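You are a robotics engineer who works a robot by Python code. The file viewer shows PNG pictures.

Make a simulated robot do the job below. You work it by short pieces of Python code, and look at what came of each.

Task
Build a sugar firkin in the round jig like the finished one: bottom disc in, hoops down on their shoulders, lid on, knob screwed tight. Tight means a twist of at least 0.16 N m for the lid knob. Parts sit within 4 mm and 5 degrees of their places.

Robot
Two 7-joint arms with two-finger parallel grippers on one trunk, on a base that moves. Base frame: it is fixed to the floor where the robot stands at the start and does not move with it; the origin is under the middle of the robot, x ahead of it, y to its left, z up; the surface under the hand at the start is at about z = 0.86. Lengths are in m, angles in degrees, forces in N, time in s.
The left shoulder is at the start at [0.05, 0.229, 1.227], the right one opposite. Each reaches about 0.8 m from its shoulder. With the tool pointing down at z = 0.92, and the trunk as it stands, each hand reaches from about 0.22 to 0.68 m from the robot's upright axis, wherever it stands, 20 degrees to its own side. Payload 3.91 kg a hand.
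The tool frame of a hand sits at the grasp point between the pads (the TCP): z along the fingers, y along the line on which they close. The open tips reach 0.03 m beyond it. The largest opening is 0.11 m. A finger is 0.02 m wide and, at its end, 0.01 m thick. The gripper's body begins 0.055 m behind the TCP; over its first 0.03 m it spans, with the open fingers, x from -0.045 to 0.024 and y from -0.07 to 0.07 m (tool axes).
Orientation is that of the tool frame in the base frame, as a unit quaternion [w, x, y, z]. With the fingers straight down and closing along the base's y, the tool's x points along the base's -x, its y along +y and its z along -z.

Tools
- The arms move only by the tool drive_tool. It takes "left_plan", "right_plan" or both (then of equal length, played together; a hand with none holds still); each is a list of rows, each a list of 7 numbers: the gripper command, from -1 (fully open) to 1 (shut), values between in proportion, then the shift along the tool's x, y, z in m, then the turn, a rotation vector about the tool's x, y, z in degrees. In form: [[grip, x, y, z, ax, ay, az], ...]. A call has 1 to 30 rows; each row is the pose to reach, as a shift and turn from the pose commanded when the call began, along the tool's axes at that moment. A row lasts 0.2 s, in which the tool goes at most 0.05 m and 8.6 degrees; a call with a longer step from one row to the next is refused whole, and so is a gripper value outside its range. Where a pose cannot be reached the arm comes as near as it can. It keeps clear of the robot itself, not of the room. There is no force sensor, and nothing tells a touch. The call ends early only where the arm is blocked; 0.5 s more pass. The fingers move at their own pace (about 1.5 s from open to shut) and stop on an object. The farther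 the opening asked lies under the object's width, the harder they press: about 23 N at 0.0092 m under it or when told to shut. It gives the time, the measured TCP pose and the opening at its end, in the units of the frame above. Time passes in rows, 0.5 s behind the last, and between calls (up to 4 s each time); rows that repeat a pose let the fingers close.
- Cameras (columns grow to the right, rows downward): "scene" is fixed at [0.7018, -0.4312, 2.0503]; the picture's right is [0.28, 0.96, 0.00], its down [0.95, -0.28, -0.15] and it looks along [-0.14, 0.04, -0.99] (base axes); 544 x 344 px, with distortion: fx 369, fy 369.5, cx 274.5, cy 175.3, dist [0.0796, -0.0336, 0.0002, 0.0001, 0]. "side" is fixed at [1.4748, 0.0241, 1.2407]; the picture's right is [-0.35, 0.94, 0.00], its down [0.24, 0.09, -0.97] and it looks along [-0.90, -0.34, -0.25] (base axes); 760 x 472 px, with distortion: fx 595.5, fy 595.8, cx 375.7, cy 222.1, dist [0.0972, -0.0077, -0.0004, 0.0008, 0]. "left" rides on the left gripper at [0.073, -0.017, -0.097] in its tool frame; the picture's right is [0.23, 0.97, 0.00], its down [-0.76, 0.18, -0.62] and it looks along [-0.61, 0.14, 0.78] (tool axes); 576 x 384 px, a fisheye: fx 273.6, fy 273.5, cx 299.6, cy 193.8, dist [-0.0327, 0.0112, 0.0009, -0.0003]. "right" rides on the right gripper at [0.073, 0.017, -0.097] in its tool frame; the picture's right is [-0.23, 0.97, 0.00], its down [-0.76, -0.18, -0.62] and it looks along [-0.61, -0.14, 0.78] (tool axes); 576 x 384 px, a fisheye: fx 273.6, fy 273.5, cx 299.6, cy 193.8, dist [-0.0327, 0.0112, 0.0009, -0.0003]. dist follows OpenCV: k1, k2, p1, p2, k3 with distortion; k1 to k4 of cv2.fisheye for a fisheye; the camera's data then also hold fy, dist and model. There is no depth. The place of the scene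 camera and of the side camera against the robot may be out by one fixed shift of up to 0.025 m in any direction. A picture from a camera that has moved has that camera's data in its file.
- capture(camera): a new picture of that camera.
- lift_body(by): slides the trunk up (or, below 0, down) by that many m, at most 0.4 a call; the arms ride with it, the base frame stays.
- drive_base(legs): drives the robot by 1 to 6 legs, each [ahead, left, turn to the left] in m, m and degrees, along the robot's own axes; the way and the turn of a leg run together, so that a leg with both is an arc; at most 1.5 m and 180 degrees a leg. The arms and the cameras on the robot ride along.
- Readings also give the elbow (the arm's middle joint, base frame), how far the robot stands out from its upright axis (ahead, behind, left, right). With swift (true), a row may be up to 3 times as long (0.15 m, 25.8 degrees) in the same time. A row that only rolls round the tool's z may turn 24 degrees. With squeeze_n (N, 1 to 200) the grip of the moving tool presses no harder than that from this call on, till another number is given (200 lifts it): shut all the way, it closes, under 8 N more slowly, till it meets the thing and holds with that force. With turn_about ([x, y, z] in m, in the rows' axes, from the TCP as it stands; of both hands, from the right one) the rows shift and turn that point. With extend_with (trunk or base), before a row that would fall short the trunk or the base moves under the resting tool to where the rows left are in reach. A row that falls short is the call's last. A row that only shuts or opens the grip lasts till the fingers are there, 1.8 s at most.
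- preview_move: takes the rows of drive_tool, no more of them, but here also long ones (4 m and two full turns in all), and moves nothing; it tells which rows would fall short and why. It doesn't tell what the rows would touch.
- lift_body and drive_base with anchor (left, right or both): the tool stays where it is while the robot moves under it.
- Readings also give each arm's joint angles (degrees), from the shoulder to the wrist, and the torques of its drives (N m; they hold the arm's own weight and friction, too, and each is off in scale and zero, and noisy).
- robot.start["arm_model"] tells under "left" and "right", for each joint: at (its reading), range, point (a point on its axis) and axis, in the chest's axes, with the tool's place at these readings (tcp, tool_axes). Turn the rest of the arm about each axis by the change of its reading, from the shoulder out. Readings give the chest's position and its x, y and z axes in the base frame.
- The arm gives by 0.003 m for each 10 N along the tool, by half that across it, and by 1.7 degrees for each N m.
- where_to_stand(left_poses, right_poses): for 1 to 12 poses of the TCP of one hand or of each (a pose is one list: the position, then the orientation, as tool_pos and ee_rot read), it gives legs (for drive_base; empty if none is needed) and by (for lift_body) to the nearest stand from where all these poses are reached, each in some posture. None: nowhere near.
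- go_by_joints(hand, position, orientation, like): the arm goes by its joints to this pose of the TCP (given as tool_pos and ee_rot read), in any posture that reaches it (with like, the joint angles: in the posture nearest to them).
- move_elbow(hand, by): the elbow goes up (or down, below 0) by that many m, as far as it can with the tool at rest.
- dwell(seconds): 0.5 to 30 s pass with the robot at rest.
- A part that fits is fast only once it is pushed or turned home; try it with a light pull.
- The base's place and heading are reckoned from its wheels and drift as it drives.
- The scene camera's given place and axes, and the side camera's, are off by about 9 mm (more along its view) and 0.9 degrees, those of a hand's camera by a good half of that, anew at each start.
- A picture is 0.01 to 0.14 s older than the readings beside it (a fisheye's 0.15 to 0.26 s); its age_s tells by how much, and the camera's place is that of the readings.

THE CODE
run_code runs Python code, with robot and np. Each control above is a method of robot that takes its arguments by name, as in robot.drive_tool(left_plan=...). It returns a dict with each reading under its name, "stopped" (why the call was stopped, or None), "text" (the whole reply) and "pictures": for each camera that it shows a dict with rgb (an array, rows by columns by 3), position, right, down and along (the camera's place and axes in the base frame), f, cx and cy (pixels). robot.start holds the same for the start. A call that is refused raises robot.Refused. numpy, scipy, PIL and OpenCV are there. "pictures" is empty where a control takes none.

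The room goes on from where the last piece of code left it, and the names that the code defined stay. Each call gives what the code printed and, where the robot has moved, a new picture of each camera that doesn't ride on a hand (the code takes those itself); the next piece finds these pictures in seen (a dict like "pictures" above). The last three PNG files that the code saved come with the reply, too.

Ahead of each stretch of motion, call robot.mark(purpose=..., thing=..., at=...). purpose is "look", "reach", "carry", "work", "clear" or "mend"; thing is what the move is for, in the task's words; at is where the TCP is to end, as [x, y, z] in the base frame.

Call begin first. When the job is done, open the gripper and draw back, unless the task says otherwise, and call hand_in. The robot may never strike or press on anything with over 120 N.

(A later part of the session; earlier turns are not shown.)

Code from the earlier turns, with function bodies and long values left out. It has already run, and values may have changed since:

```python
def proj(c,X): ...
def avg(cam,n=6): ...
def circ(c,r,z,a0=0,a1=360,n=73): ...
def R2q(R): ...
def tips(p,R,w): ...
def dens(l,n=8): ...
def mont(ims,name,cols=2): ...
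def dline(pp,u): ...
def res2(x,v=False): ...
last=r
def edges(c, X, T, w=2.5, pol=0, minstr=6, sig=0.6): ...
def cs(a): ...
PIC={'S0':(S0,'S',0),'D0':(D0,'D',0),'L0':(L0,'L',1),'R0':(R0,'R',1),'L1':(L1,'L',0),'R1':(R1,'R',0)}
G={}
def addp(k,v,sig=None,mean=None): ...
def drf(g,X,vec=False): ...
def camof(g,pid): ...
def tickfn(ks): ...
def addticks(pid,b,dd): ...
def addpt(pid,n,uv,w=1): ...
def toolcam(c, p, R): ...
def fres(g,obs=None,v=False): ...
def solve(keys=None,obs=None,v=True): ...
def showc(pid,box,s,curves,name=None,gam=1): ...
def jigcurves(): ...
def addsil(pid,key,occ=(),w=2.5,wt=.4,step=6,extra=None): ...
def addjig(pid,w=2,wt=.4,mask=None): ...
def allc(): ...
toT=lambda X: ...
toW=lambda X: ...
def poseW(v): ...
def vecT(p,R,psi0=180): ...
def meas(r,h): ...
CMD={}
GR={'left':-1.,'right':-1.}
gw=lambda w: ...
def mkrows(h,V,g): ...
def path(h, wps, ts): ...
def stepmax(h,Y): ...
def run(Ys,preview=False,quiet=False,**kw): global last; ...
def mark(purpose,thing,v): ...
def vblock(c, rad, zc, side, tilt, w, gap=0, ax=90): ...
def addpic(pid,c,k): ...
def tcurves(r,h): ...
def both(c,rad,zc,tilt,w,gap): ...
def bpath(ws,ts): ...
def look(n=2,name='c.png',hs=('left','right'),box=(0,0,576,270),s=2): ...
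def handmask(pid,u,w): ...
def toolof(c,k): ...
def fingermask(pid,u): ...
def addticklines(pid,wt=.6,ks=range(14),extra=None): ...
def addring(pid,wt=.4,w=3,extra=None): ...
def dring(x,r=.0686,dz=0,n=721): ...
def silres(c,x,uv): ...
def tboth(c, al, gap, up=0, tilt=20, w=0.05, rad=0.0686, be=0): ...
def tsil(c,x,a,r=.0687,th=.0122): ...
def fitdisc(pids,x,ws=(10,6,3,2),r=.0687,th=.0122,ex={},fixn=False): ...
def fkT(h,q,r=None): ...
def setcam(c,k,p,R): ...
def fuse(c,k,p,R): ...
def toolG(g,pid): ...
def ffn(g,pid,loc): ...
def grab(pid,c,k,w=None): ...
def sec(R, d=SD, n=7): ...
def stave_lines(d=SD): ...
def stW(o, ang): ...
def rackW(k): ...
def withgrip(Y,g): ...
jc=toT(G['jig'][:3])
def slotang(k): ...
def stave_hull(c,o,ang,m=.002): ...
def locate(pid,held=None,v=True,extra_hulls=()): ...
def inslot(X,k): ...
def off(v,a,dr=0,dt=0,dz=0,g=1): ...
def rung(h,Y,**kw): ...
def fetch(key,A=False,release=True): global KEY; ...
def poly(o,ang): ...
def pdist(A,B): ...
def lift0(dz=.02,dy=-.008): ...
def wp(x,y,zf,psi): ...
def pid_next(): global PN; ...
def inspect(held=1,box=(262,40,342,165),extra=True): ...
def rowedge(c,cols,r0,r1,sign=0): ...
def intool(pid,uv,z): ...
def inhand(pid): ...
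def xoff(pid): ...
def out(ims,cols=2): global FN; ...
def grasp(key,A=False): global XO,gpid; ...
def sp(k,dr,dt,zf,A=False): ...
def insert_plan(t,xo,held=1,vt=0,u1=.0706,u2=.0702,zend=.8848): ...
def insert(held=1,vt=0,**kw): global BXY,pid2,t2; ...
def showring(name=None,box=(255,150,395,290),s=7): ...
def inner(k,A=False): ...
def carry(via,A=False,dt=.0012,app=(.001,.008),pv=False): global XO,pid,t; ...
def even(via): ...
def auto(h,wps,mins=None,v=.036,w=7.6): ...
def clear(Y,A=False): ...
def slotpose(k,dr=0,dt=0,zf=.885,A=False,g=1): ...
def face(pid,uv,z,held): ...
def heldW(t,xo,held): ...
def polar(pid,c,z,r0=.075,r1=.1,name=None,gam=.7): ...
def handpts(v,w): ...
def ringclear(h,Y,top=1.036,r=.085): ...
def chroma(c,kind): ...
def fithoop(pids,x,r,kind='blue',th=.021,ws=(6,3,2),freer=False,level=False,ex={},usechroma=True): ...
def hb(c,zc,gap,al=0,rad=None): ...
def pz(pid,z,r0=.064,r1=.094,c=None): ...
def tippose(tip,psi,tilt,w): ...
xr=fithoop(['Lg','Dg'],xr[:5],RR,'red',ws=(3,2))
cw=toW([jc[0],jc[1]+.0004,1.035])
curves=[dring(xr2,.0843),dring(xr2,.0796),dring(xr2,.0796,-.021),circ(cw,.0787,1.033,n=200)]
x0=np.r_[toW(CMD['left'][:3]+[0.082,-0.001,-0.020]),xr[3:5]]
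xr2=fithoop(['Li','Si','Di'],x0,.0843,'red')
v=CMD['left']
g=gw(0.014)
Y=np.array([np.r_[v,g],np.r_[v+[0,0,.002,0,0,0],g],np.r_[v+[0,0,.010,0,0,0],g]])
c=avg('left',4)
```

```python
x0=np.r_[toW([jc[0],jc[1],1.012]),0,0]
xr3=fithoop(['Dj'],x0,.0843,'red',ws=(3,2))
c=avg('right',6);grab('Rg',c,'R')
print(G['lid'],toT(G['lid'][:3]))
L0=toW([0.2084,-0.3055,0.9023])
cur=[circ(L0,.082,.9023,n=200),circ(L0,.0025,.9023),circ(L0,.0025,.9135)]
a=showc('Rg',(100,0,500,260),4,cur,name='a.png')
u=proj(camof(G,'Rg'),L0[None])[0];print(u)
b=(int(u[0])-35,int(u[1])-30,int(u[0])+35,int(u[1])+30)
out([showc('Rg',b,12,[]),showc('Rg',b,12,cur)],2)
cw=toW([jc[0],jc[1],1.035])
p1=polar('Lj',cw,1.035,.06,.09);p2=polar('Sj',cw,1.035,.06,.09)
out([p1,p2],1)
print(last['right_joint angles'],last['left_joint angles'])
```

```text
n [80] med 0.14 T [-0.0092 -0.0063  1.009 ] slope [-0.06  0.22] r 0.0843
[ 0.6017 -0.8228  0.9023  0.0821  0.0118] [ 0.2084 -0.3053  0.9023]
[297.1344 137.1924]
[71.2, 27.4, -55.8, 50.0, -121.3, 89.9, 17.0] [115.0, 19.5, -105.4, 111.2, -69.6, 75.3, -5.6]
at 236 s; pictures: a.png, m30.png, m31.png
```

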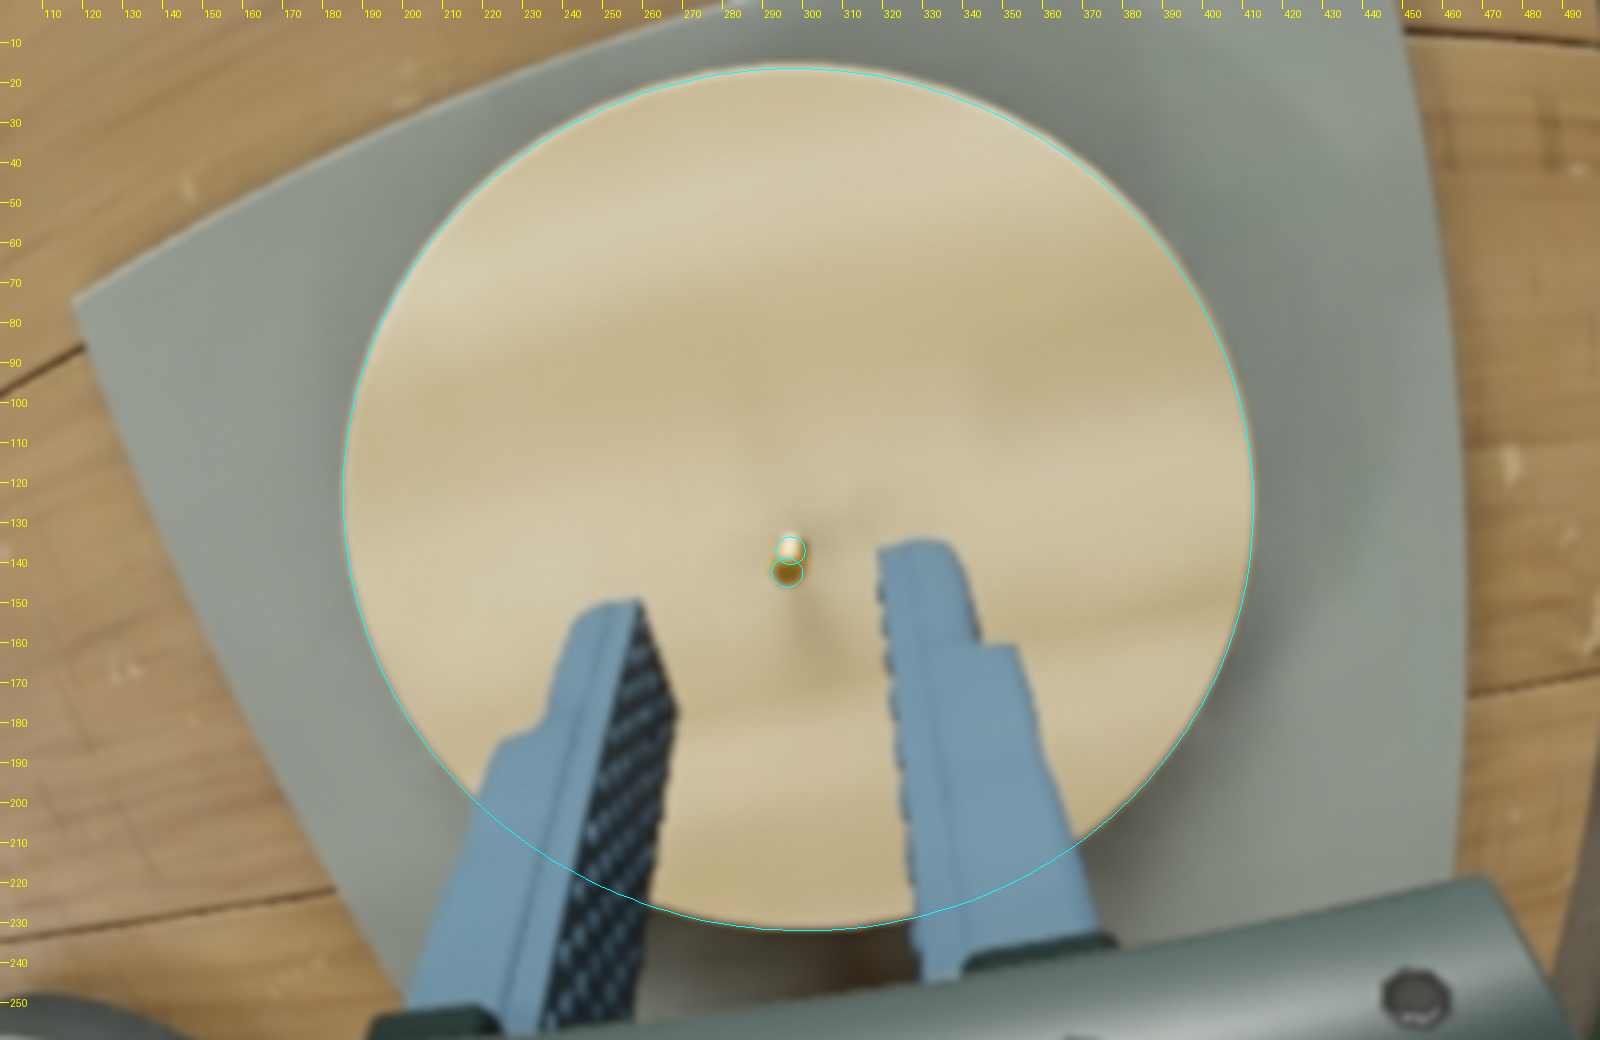

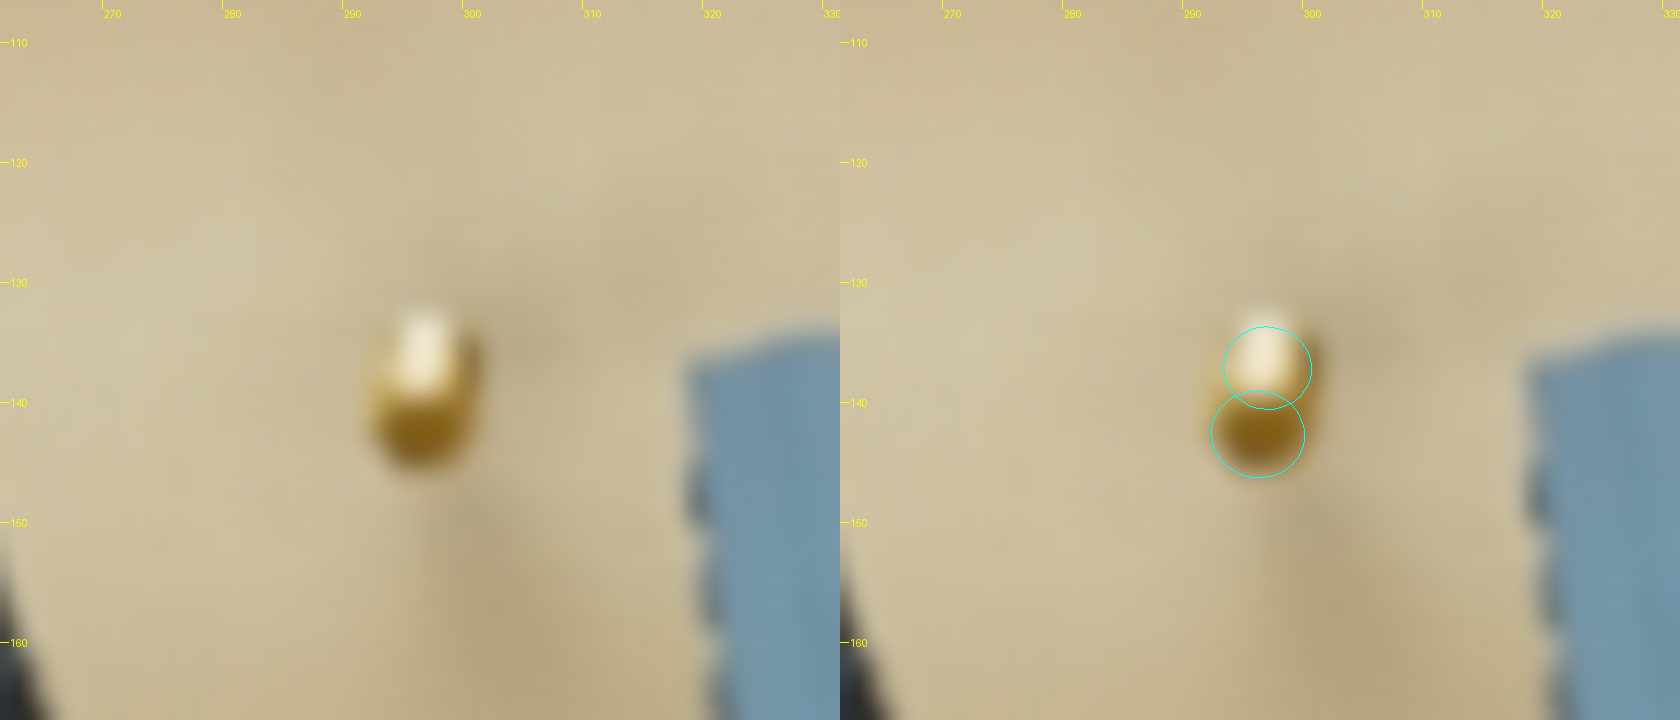

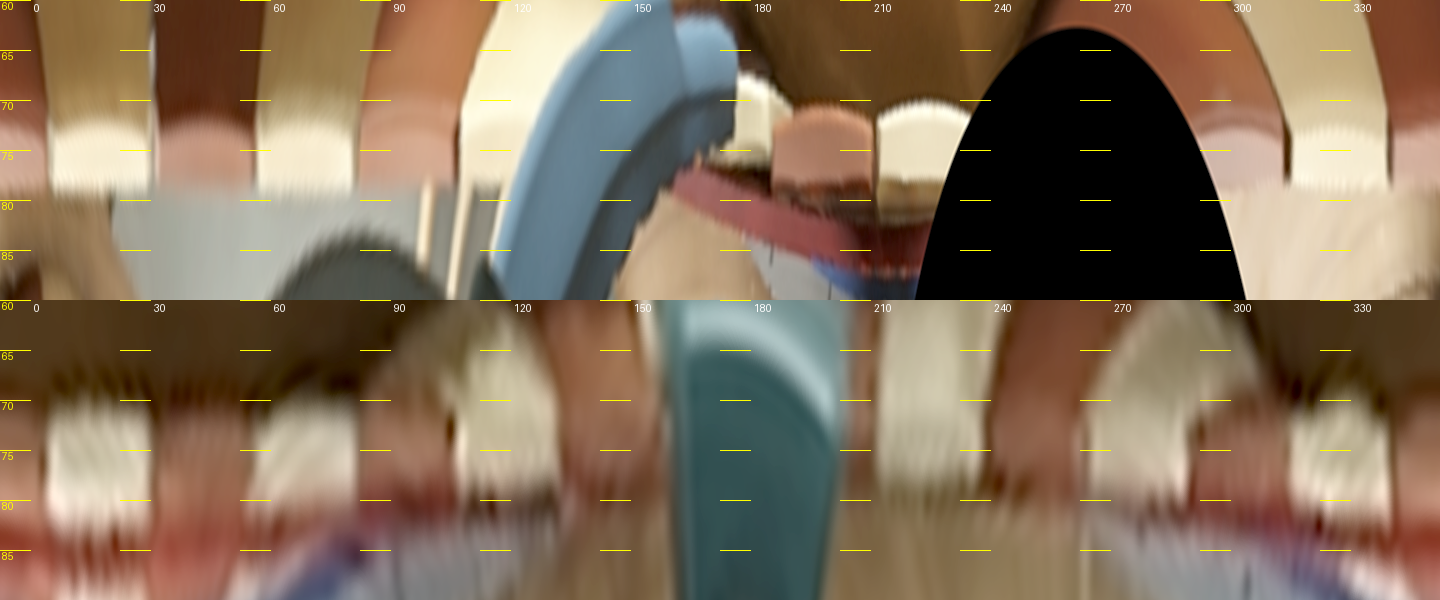

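```python
cw=toW([jc[0],jc[1],1.035])
out([polar(p,cw,1.035,.06,.09) for p in ('Lh','Li','Lj')],1)
out([showc(p,(250,70,320,160),9,[],gam=.8) for p in ('Lh','Li','Lj')],3)
out([showc(p,(325,160,370,195),14,[]) for p in ('Dh','Di','Dj')]+[showc(p,(222,130,262,160),15,[],gam=.8) for p in ('Sh','Si','Sj')],3)
print(ANG if 'ANG' in globals() else None)
```

```text
None
at 236 s; pictures: m32.png, m33.png, m34.png
```

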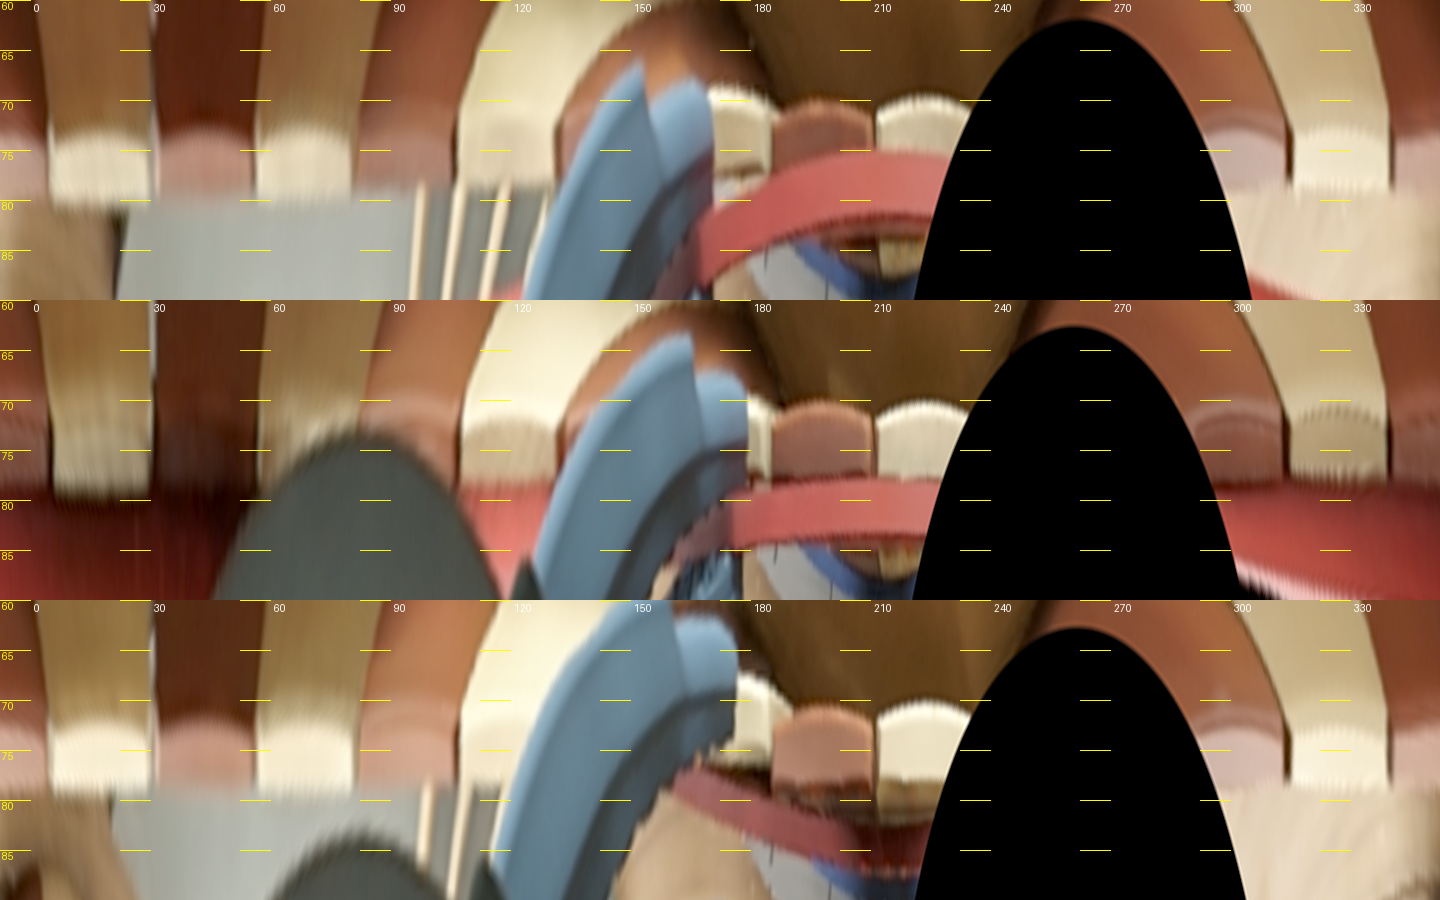

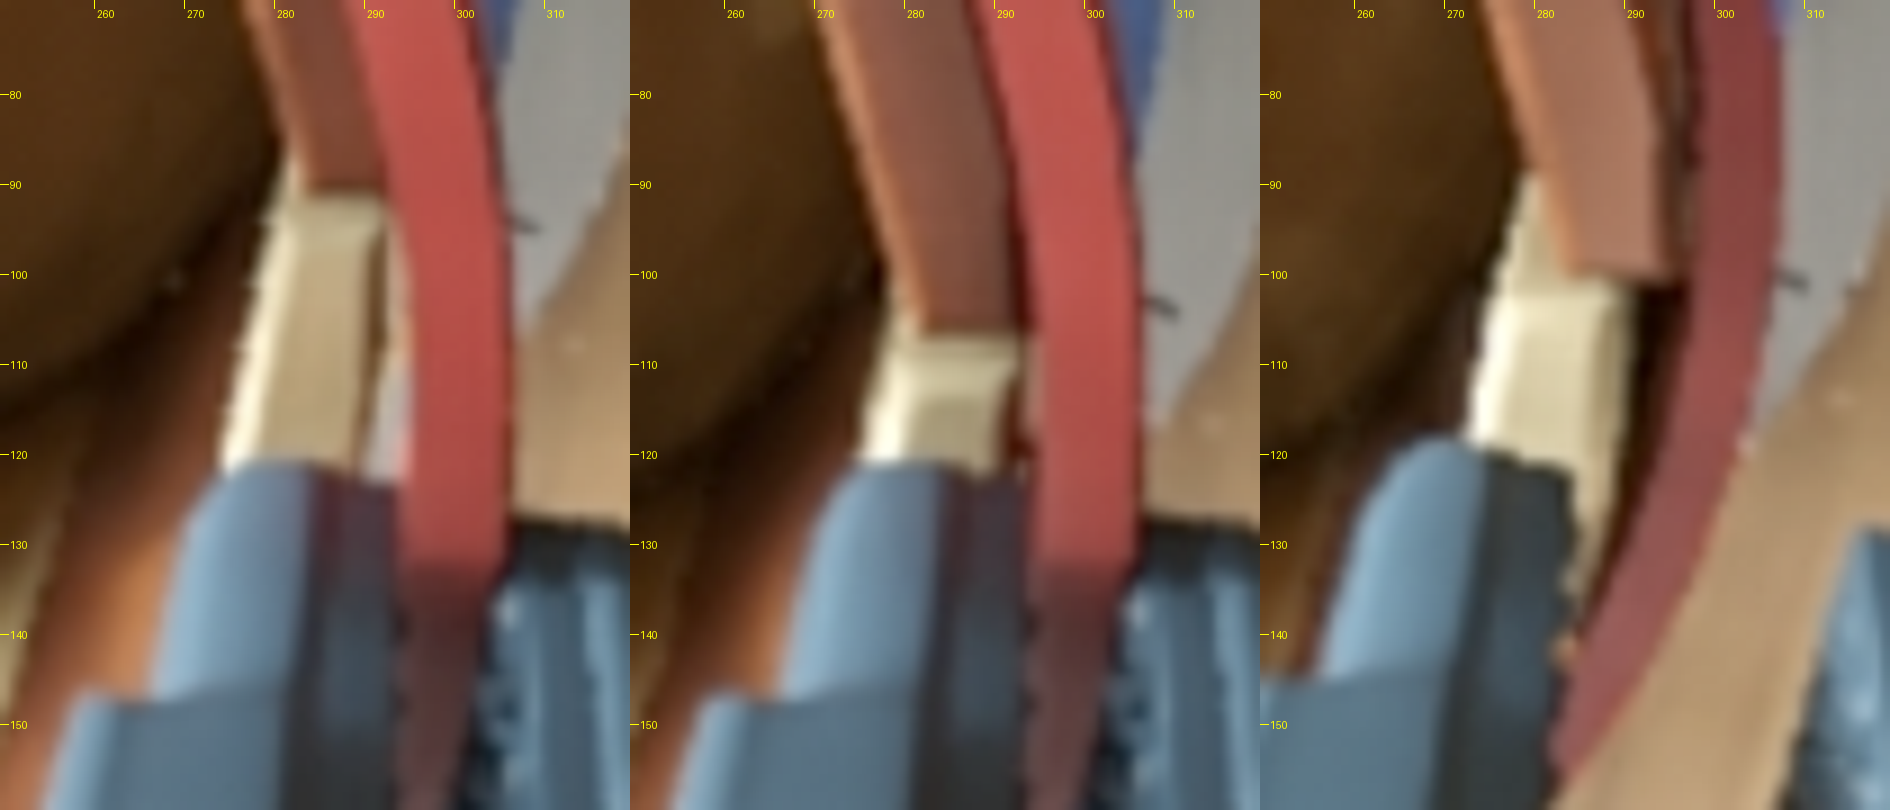

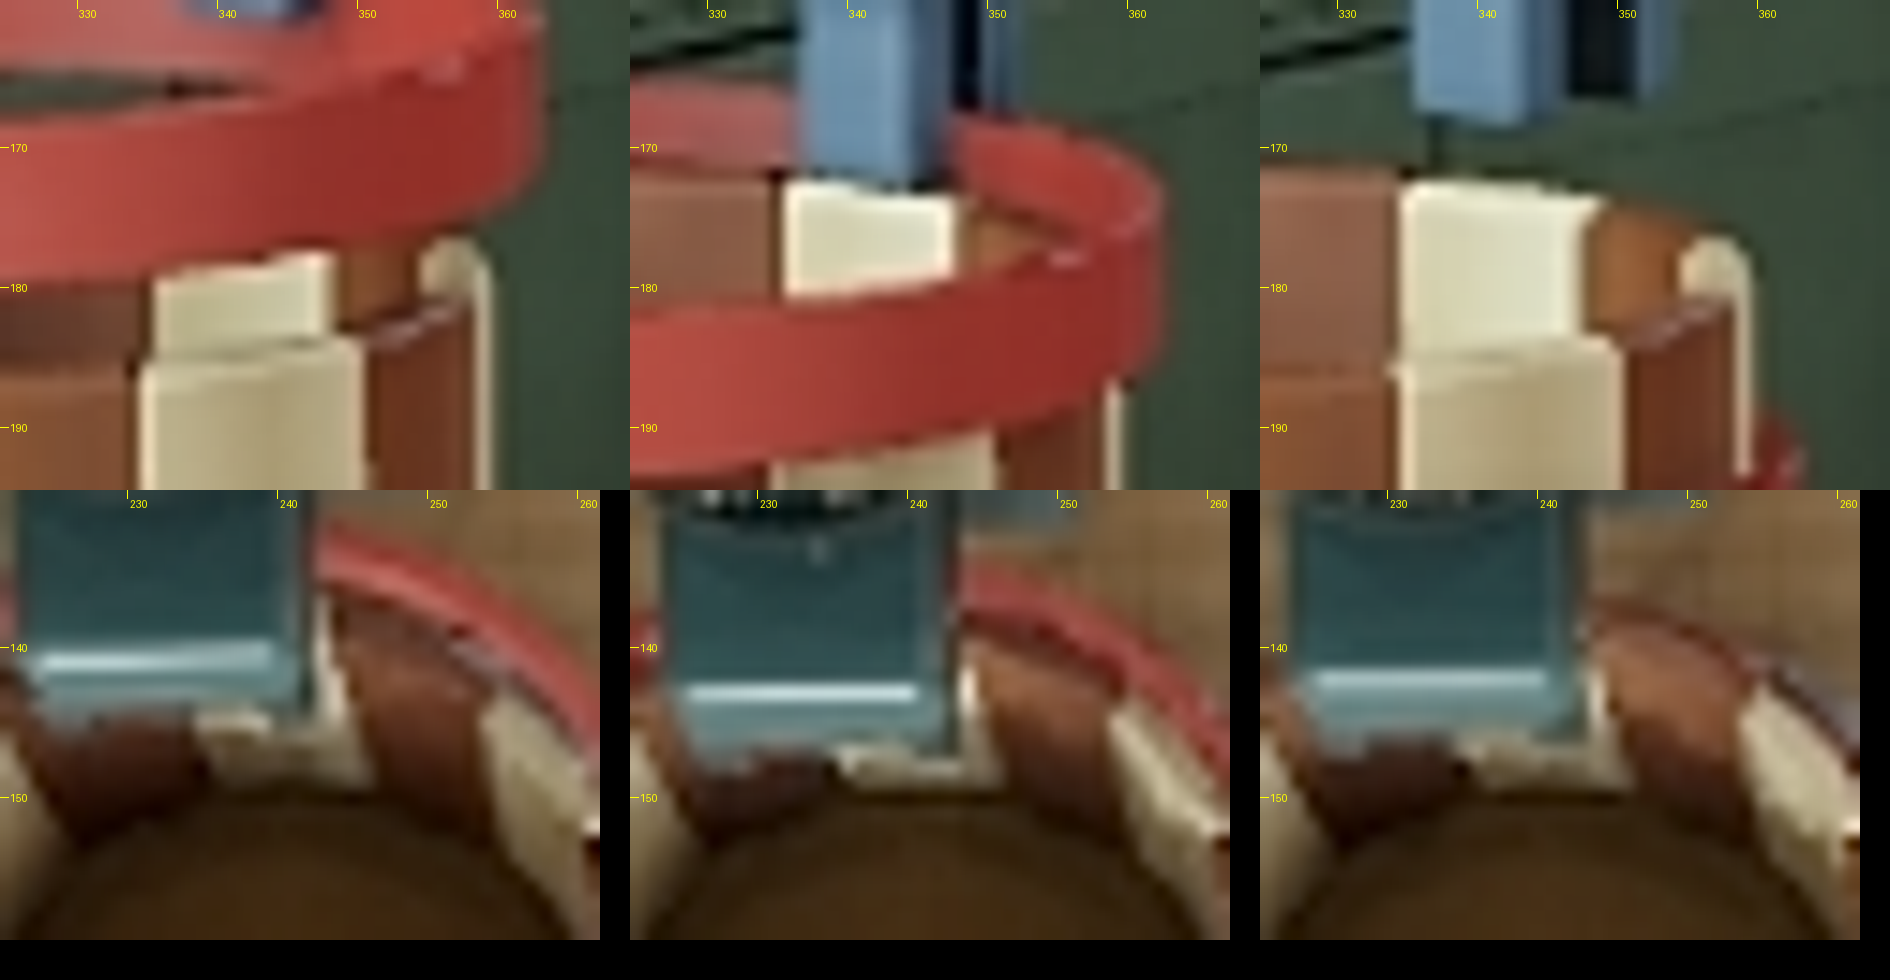

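```python
def radial(r,z,w,a=170.):
    return np.r_[jc[0]+r*np.cos(np.radians(a)),jc[1]+.0004+r*np.sin(np.radians(a)),z,a+90,0,0,gw(w)]
w=.030
wps=[radial(.0785,1.0745,w),radial(.0785,1.058,w),radial(.0857,1.056,w)]
Y=path('left',wps,[3,5,8])
print(np.round(Y,4))
mark('mend','stave',wps[-1])
run({'left':Y})
c=avg('left',4);grab('Lk',c,'L')
out([polar(p,cw,1.035,.06,.09) for p in ('Lj','Lk')],1)
showc('Lk',(180,20,380,200),7,[],name='a.png',gam=.8)
```

```text
[[ -0.0805   0.0072   1.0751 266.5778   0.3289   0.       0.6459]
 [ -0.0787   0.0128   1.0749 262.1778   0.1089   0.       0.5179]
 [ -0.0779   0.0156   1.0745 260.       0.       0.       0.4545]
 [ -0.0779   0.0156   1.0665 260.       0.       0.       0.4545]
 [ -0.0779   0.0156   1.058  260.       0.       0.       0.4545]
 [ -0.0796   0.0159   1.0569 260.       0.       0.       0.4545]
 [ -0.083    0.0165   1.0562 260.       0.       0.       0.4545]
 [ -0.085    0.0168   1.056  260.       0.       0.       0.4545]]
left t 238.1 err mm [ 0.4 -1.6 -1.9] deg [0.17 0.28 0.23] w 0.03 q [113.2, 21.5, -107.3, 114.3, -73.3, 73.7, -14.2] chest z 1.2107
at 238 s; pictures: scene, side, m35.png, a.png
```

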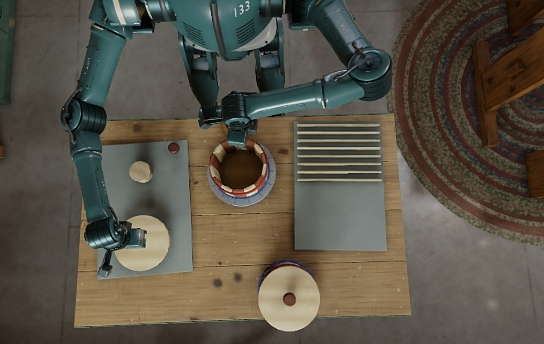

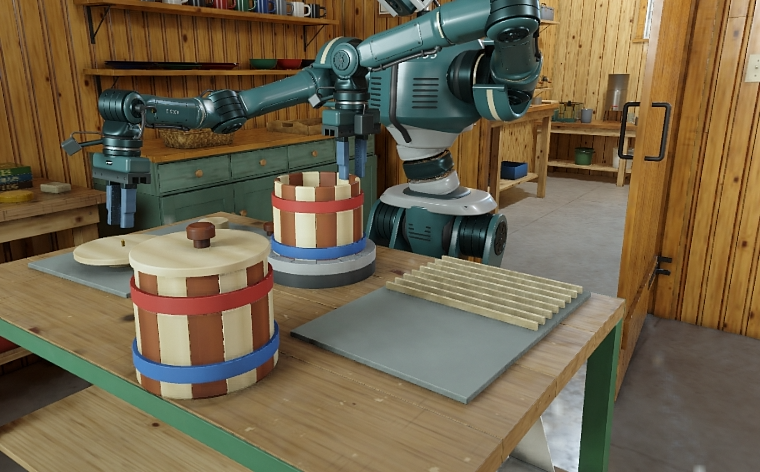

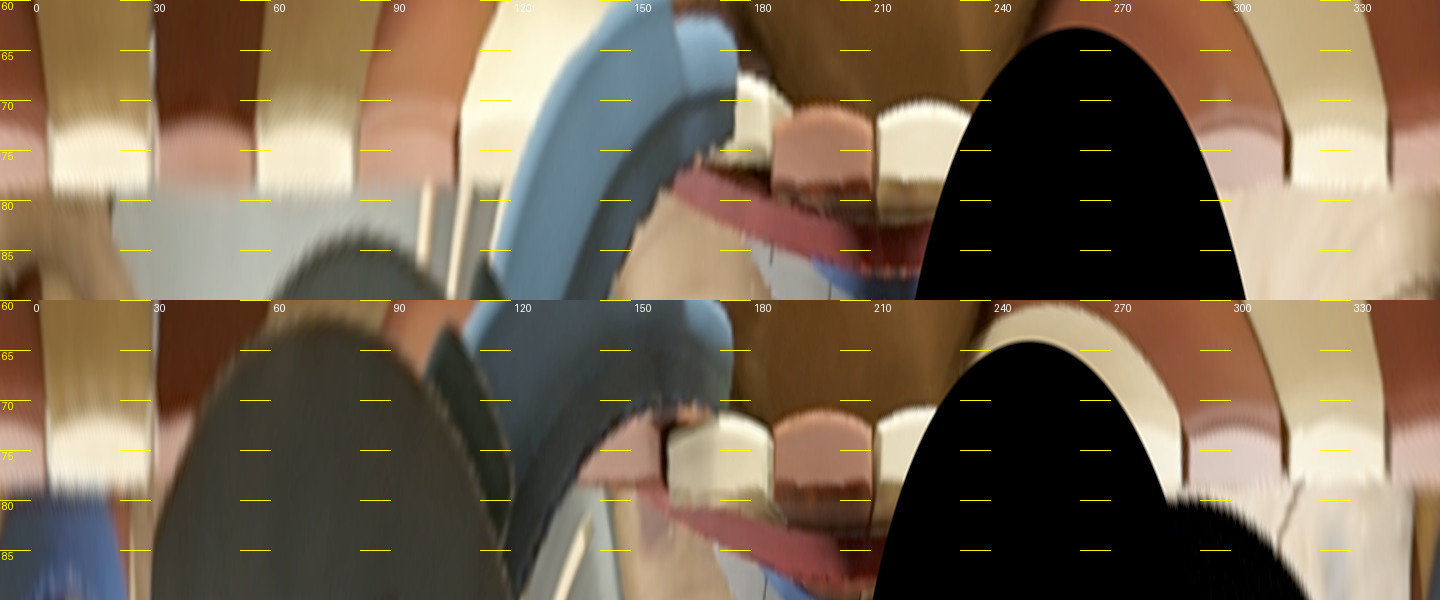

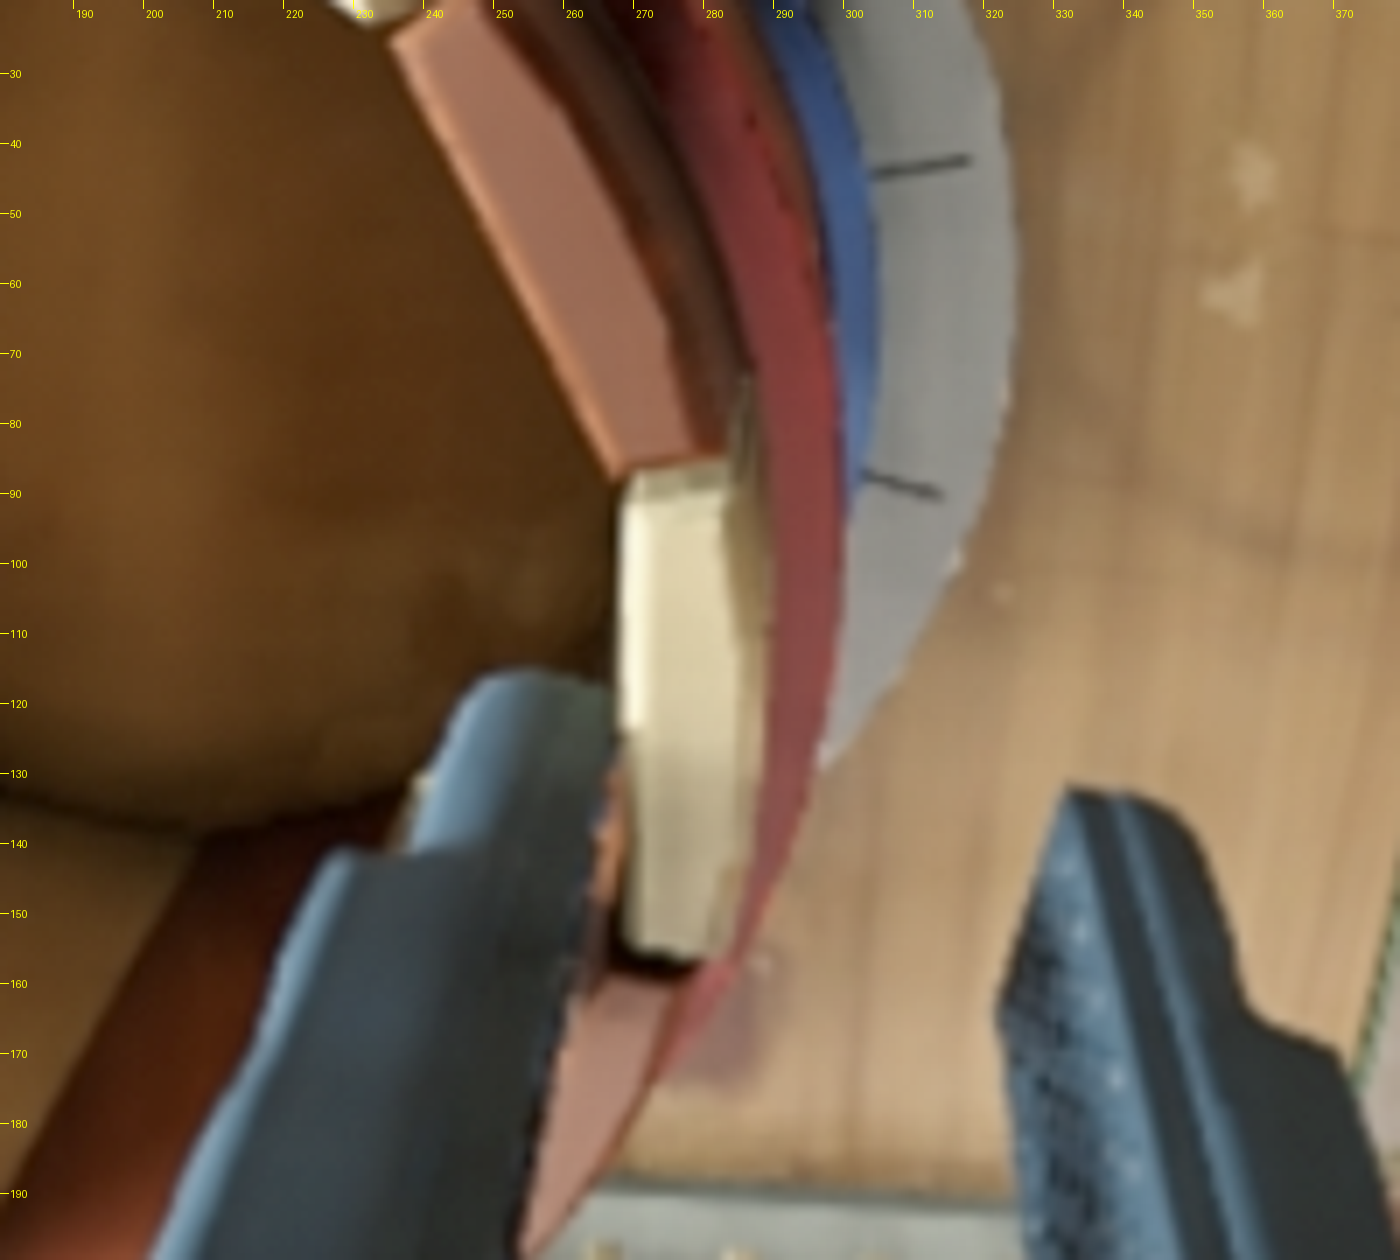

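```python
p,R=toolG(G,'Rg');vt=vecT(p,R,0);print('tool in Rg',vt,'cmd',CMD['right'])
xl=fitdisc(['Rg'],np.r_[L0,0,0],r=.0821,th=.011)
print('tip true',toT(p+R@[0,0,.03]))
def lw(r,z,a=100,tilt=70,w=.03): return tippose([jc[0]+r*np.cos(np.radians(a)),jc[1]+r*np.sin(np.radians(a)),z],a+180,tilt,w)
WL=lw(.125,1.075)
YL=auto('left',[radial(.0832,1.060,.03),radial(.083,1.085,.03)+[0,0,0,1,3,0,0],np.r_[-.062,.085,1.105,270,36,0,gw(.03)],WL],mins=[1.5,1.5,1,1])
print(np.round(YL,3),ringclear('left',YL))
run({'left':YL},preview=True)
```

```text
tool in Rg [ 0.2055 -0.3051  0.9706  0.0377  7.8383  0.0664] cmd [ 0.2042 -0.3053  0.9697 -0.      8.      0.    ]
n 72 med 0.11989665911196706
tip true [ 0.2095 -0.3051  0.9409]
[[ -0.083   0.016   1.058 260.      0.      0.      0.455]
 [ -0.082   0.016   1.065 260.123   0.361   0.      0.455]
 [ -0.082   0.016   1.084 260.916   2.74    0.      0.455]
 [ -0.081   0.021   1.091 262.136   6.91    0.      0.455]
 [ -0.077   0.035   1.097 263.976  13.705   0.      0.455]
 [ -0.072   0.053   1.102 266.061  21.525   0.      0.455]
 [ -0.067   0.071   1.104 268.162  29.346   0.      0.455]
 [ -0.061   0.087   1.105 270.265  36.934   0.      0.455]
 [ -0.054   0.102   1.103 272.502  44.686   0.      0.455]
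 [ -0.046   0.118   1.098 274.782  52.457   0.      0.455]
 [ -0.038   0.133   1.093 277.081  60.222   0.      0.455]
 [ -0.031   0.146   1.088 279.078  66.925   0.      0.455]
 [ -0.027   0.152   1.085 280.     70.      0.      0.455]] [ 0  0 18 24 30 34 37 39 39 40 45 50 53]
left 13 steps 0.019 8.1
every row is in reach
at 238 s; pictures: scene, side
```

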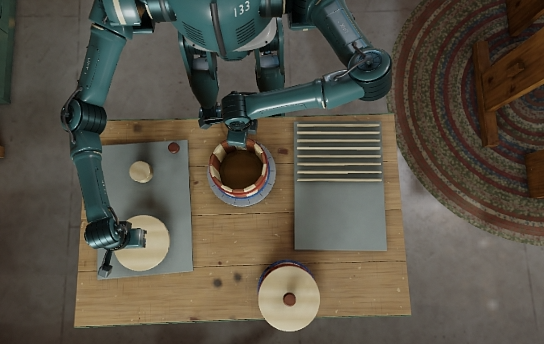

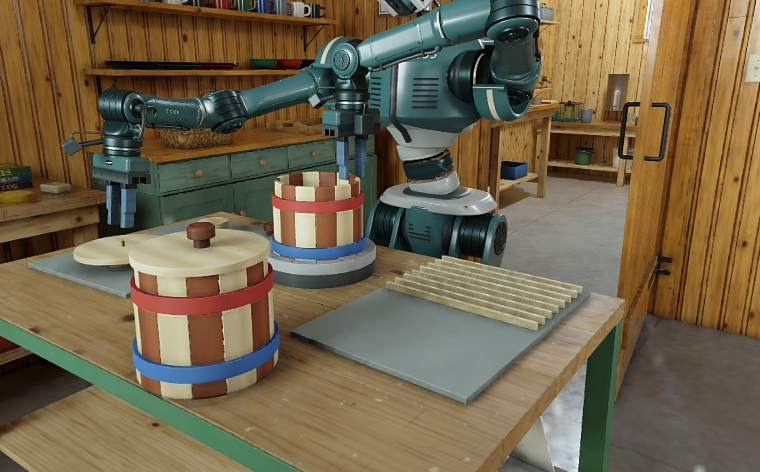

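```python
print(toT(xl[:3]),np.degrees(xl[3:]))
xl2=fitdisc(['Rg'],np.r_[L0,0,0],r=.0821,th=.011,fixn=True);print(toT(xl2[:3]))
xl3=fitdisc(['Rg','Dj','Sj'],np.r_[L0,0,0],r=.0821,th=.011,fixn=True,ws=(3,2));print(toT(xl3[:3]))
cur=[circ(L0,.082,.9023,n=200),circ(L0,.082,.8913,n=200),circ(L0,.0025,.9023),circ(L0,.0025,.9135)]
out([showc('Dj',(65,205,185,275),8,[]),showc('Dj',(65,205,185,275),8,cur)],2)
```

```text
[ 0.2093 -0.306   0.9018] [ 0.2854 -0.6285]
n 74 med 0.1284162239802532
[ 0.2091 -0.3057  0.902 ]
n 215 med 0.2285549321997505
[ 0.2091 -0.3057  0.9019]
at 238 s; pictures: m36.png
```

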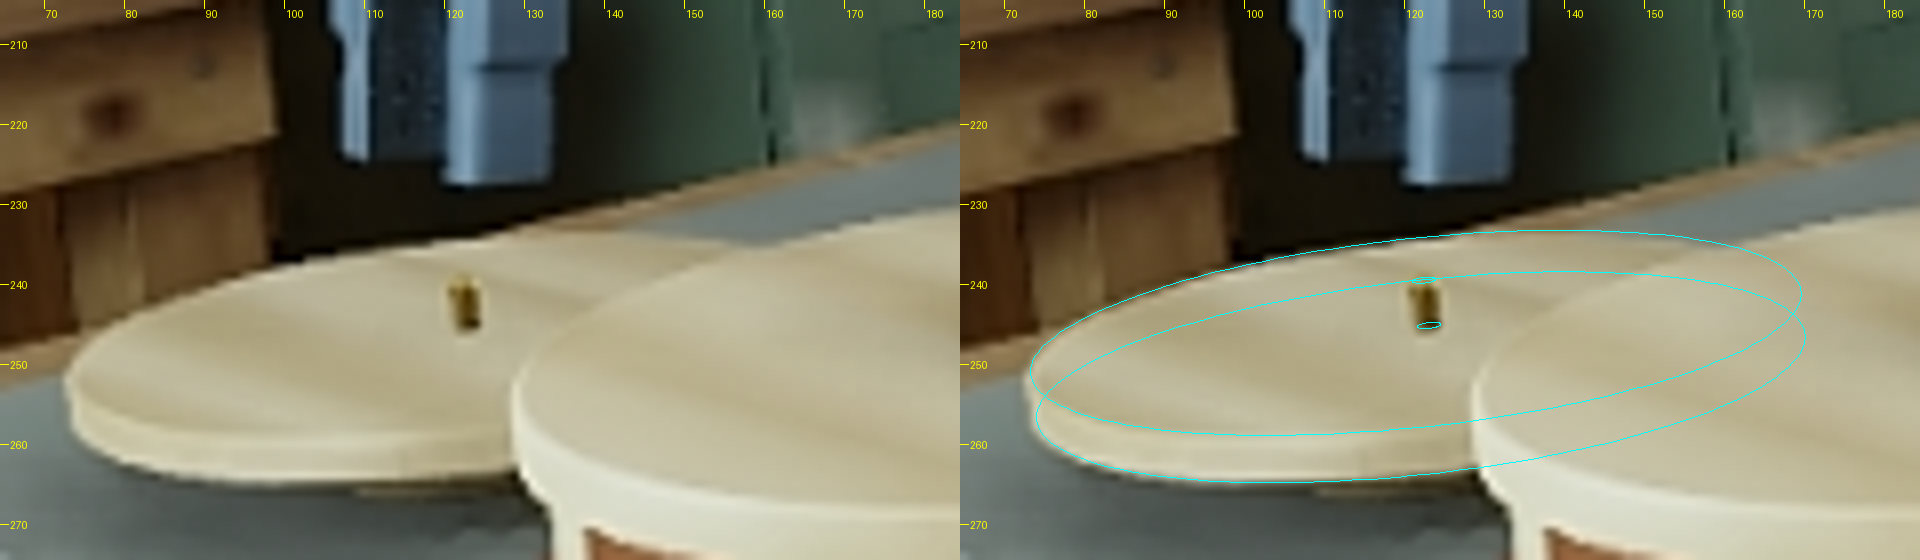

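```python
GL=tippose([0.2080,-0.3059,0.9036],0,8,.016)
YR=path('right',[np.r_[CMD['right'],GR['right']],GL+[0,0,.006,0,0,0,0],GL],[5,11,13])
YR=withgrip(YR,1);YL2=np.vstack([YL,YL[-1]])
mark('reach','lid',GL)
run({'left':YL2,'right':YR})
c=avg('right',4);grab('Rh',c,'R');c=avg('left',4);grab('Ll',c,'L');PIC['Dl']=(avg('side',6),'D',0);PIC['Sl']=(avg('scene',6),'S',0)
showc('Rh',(100,0,500,260),4,[],name='a.png');showc('Ll',(0,0,576,384),3,[],name='b.png')
out([showc('Dl',(65,205,185,275),8,[]),showc('Sl',(195,120,285,210),8,[])],2)
```

```text
left t 241.9 err mm [-1.4  0.1 -0.3] deg [ 0.49 -0.12 -0.17] w 0.0303 q [76.6, 74.3, -86.1, 114.0, -29.5, 42.2, -77.5] chest z 1.2107
right t 241.9 err mm [ 2.   0.8 -0.6] deg [-0.07 -0.16  0.22] w 0.0049 q [68.3, 26.5, -56.6, 47.4, -121.7, 85.4, 16.0] chest z 1.2107
at 242 s; pictures: scene, side, a.png, b.png, m37.png
```

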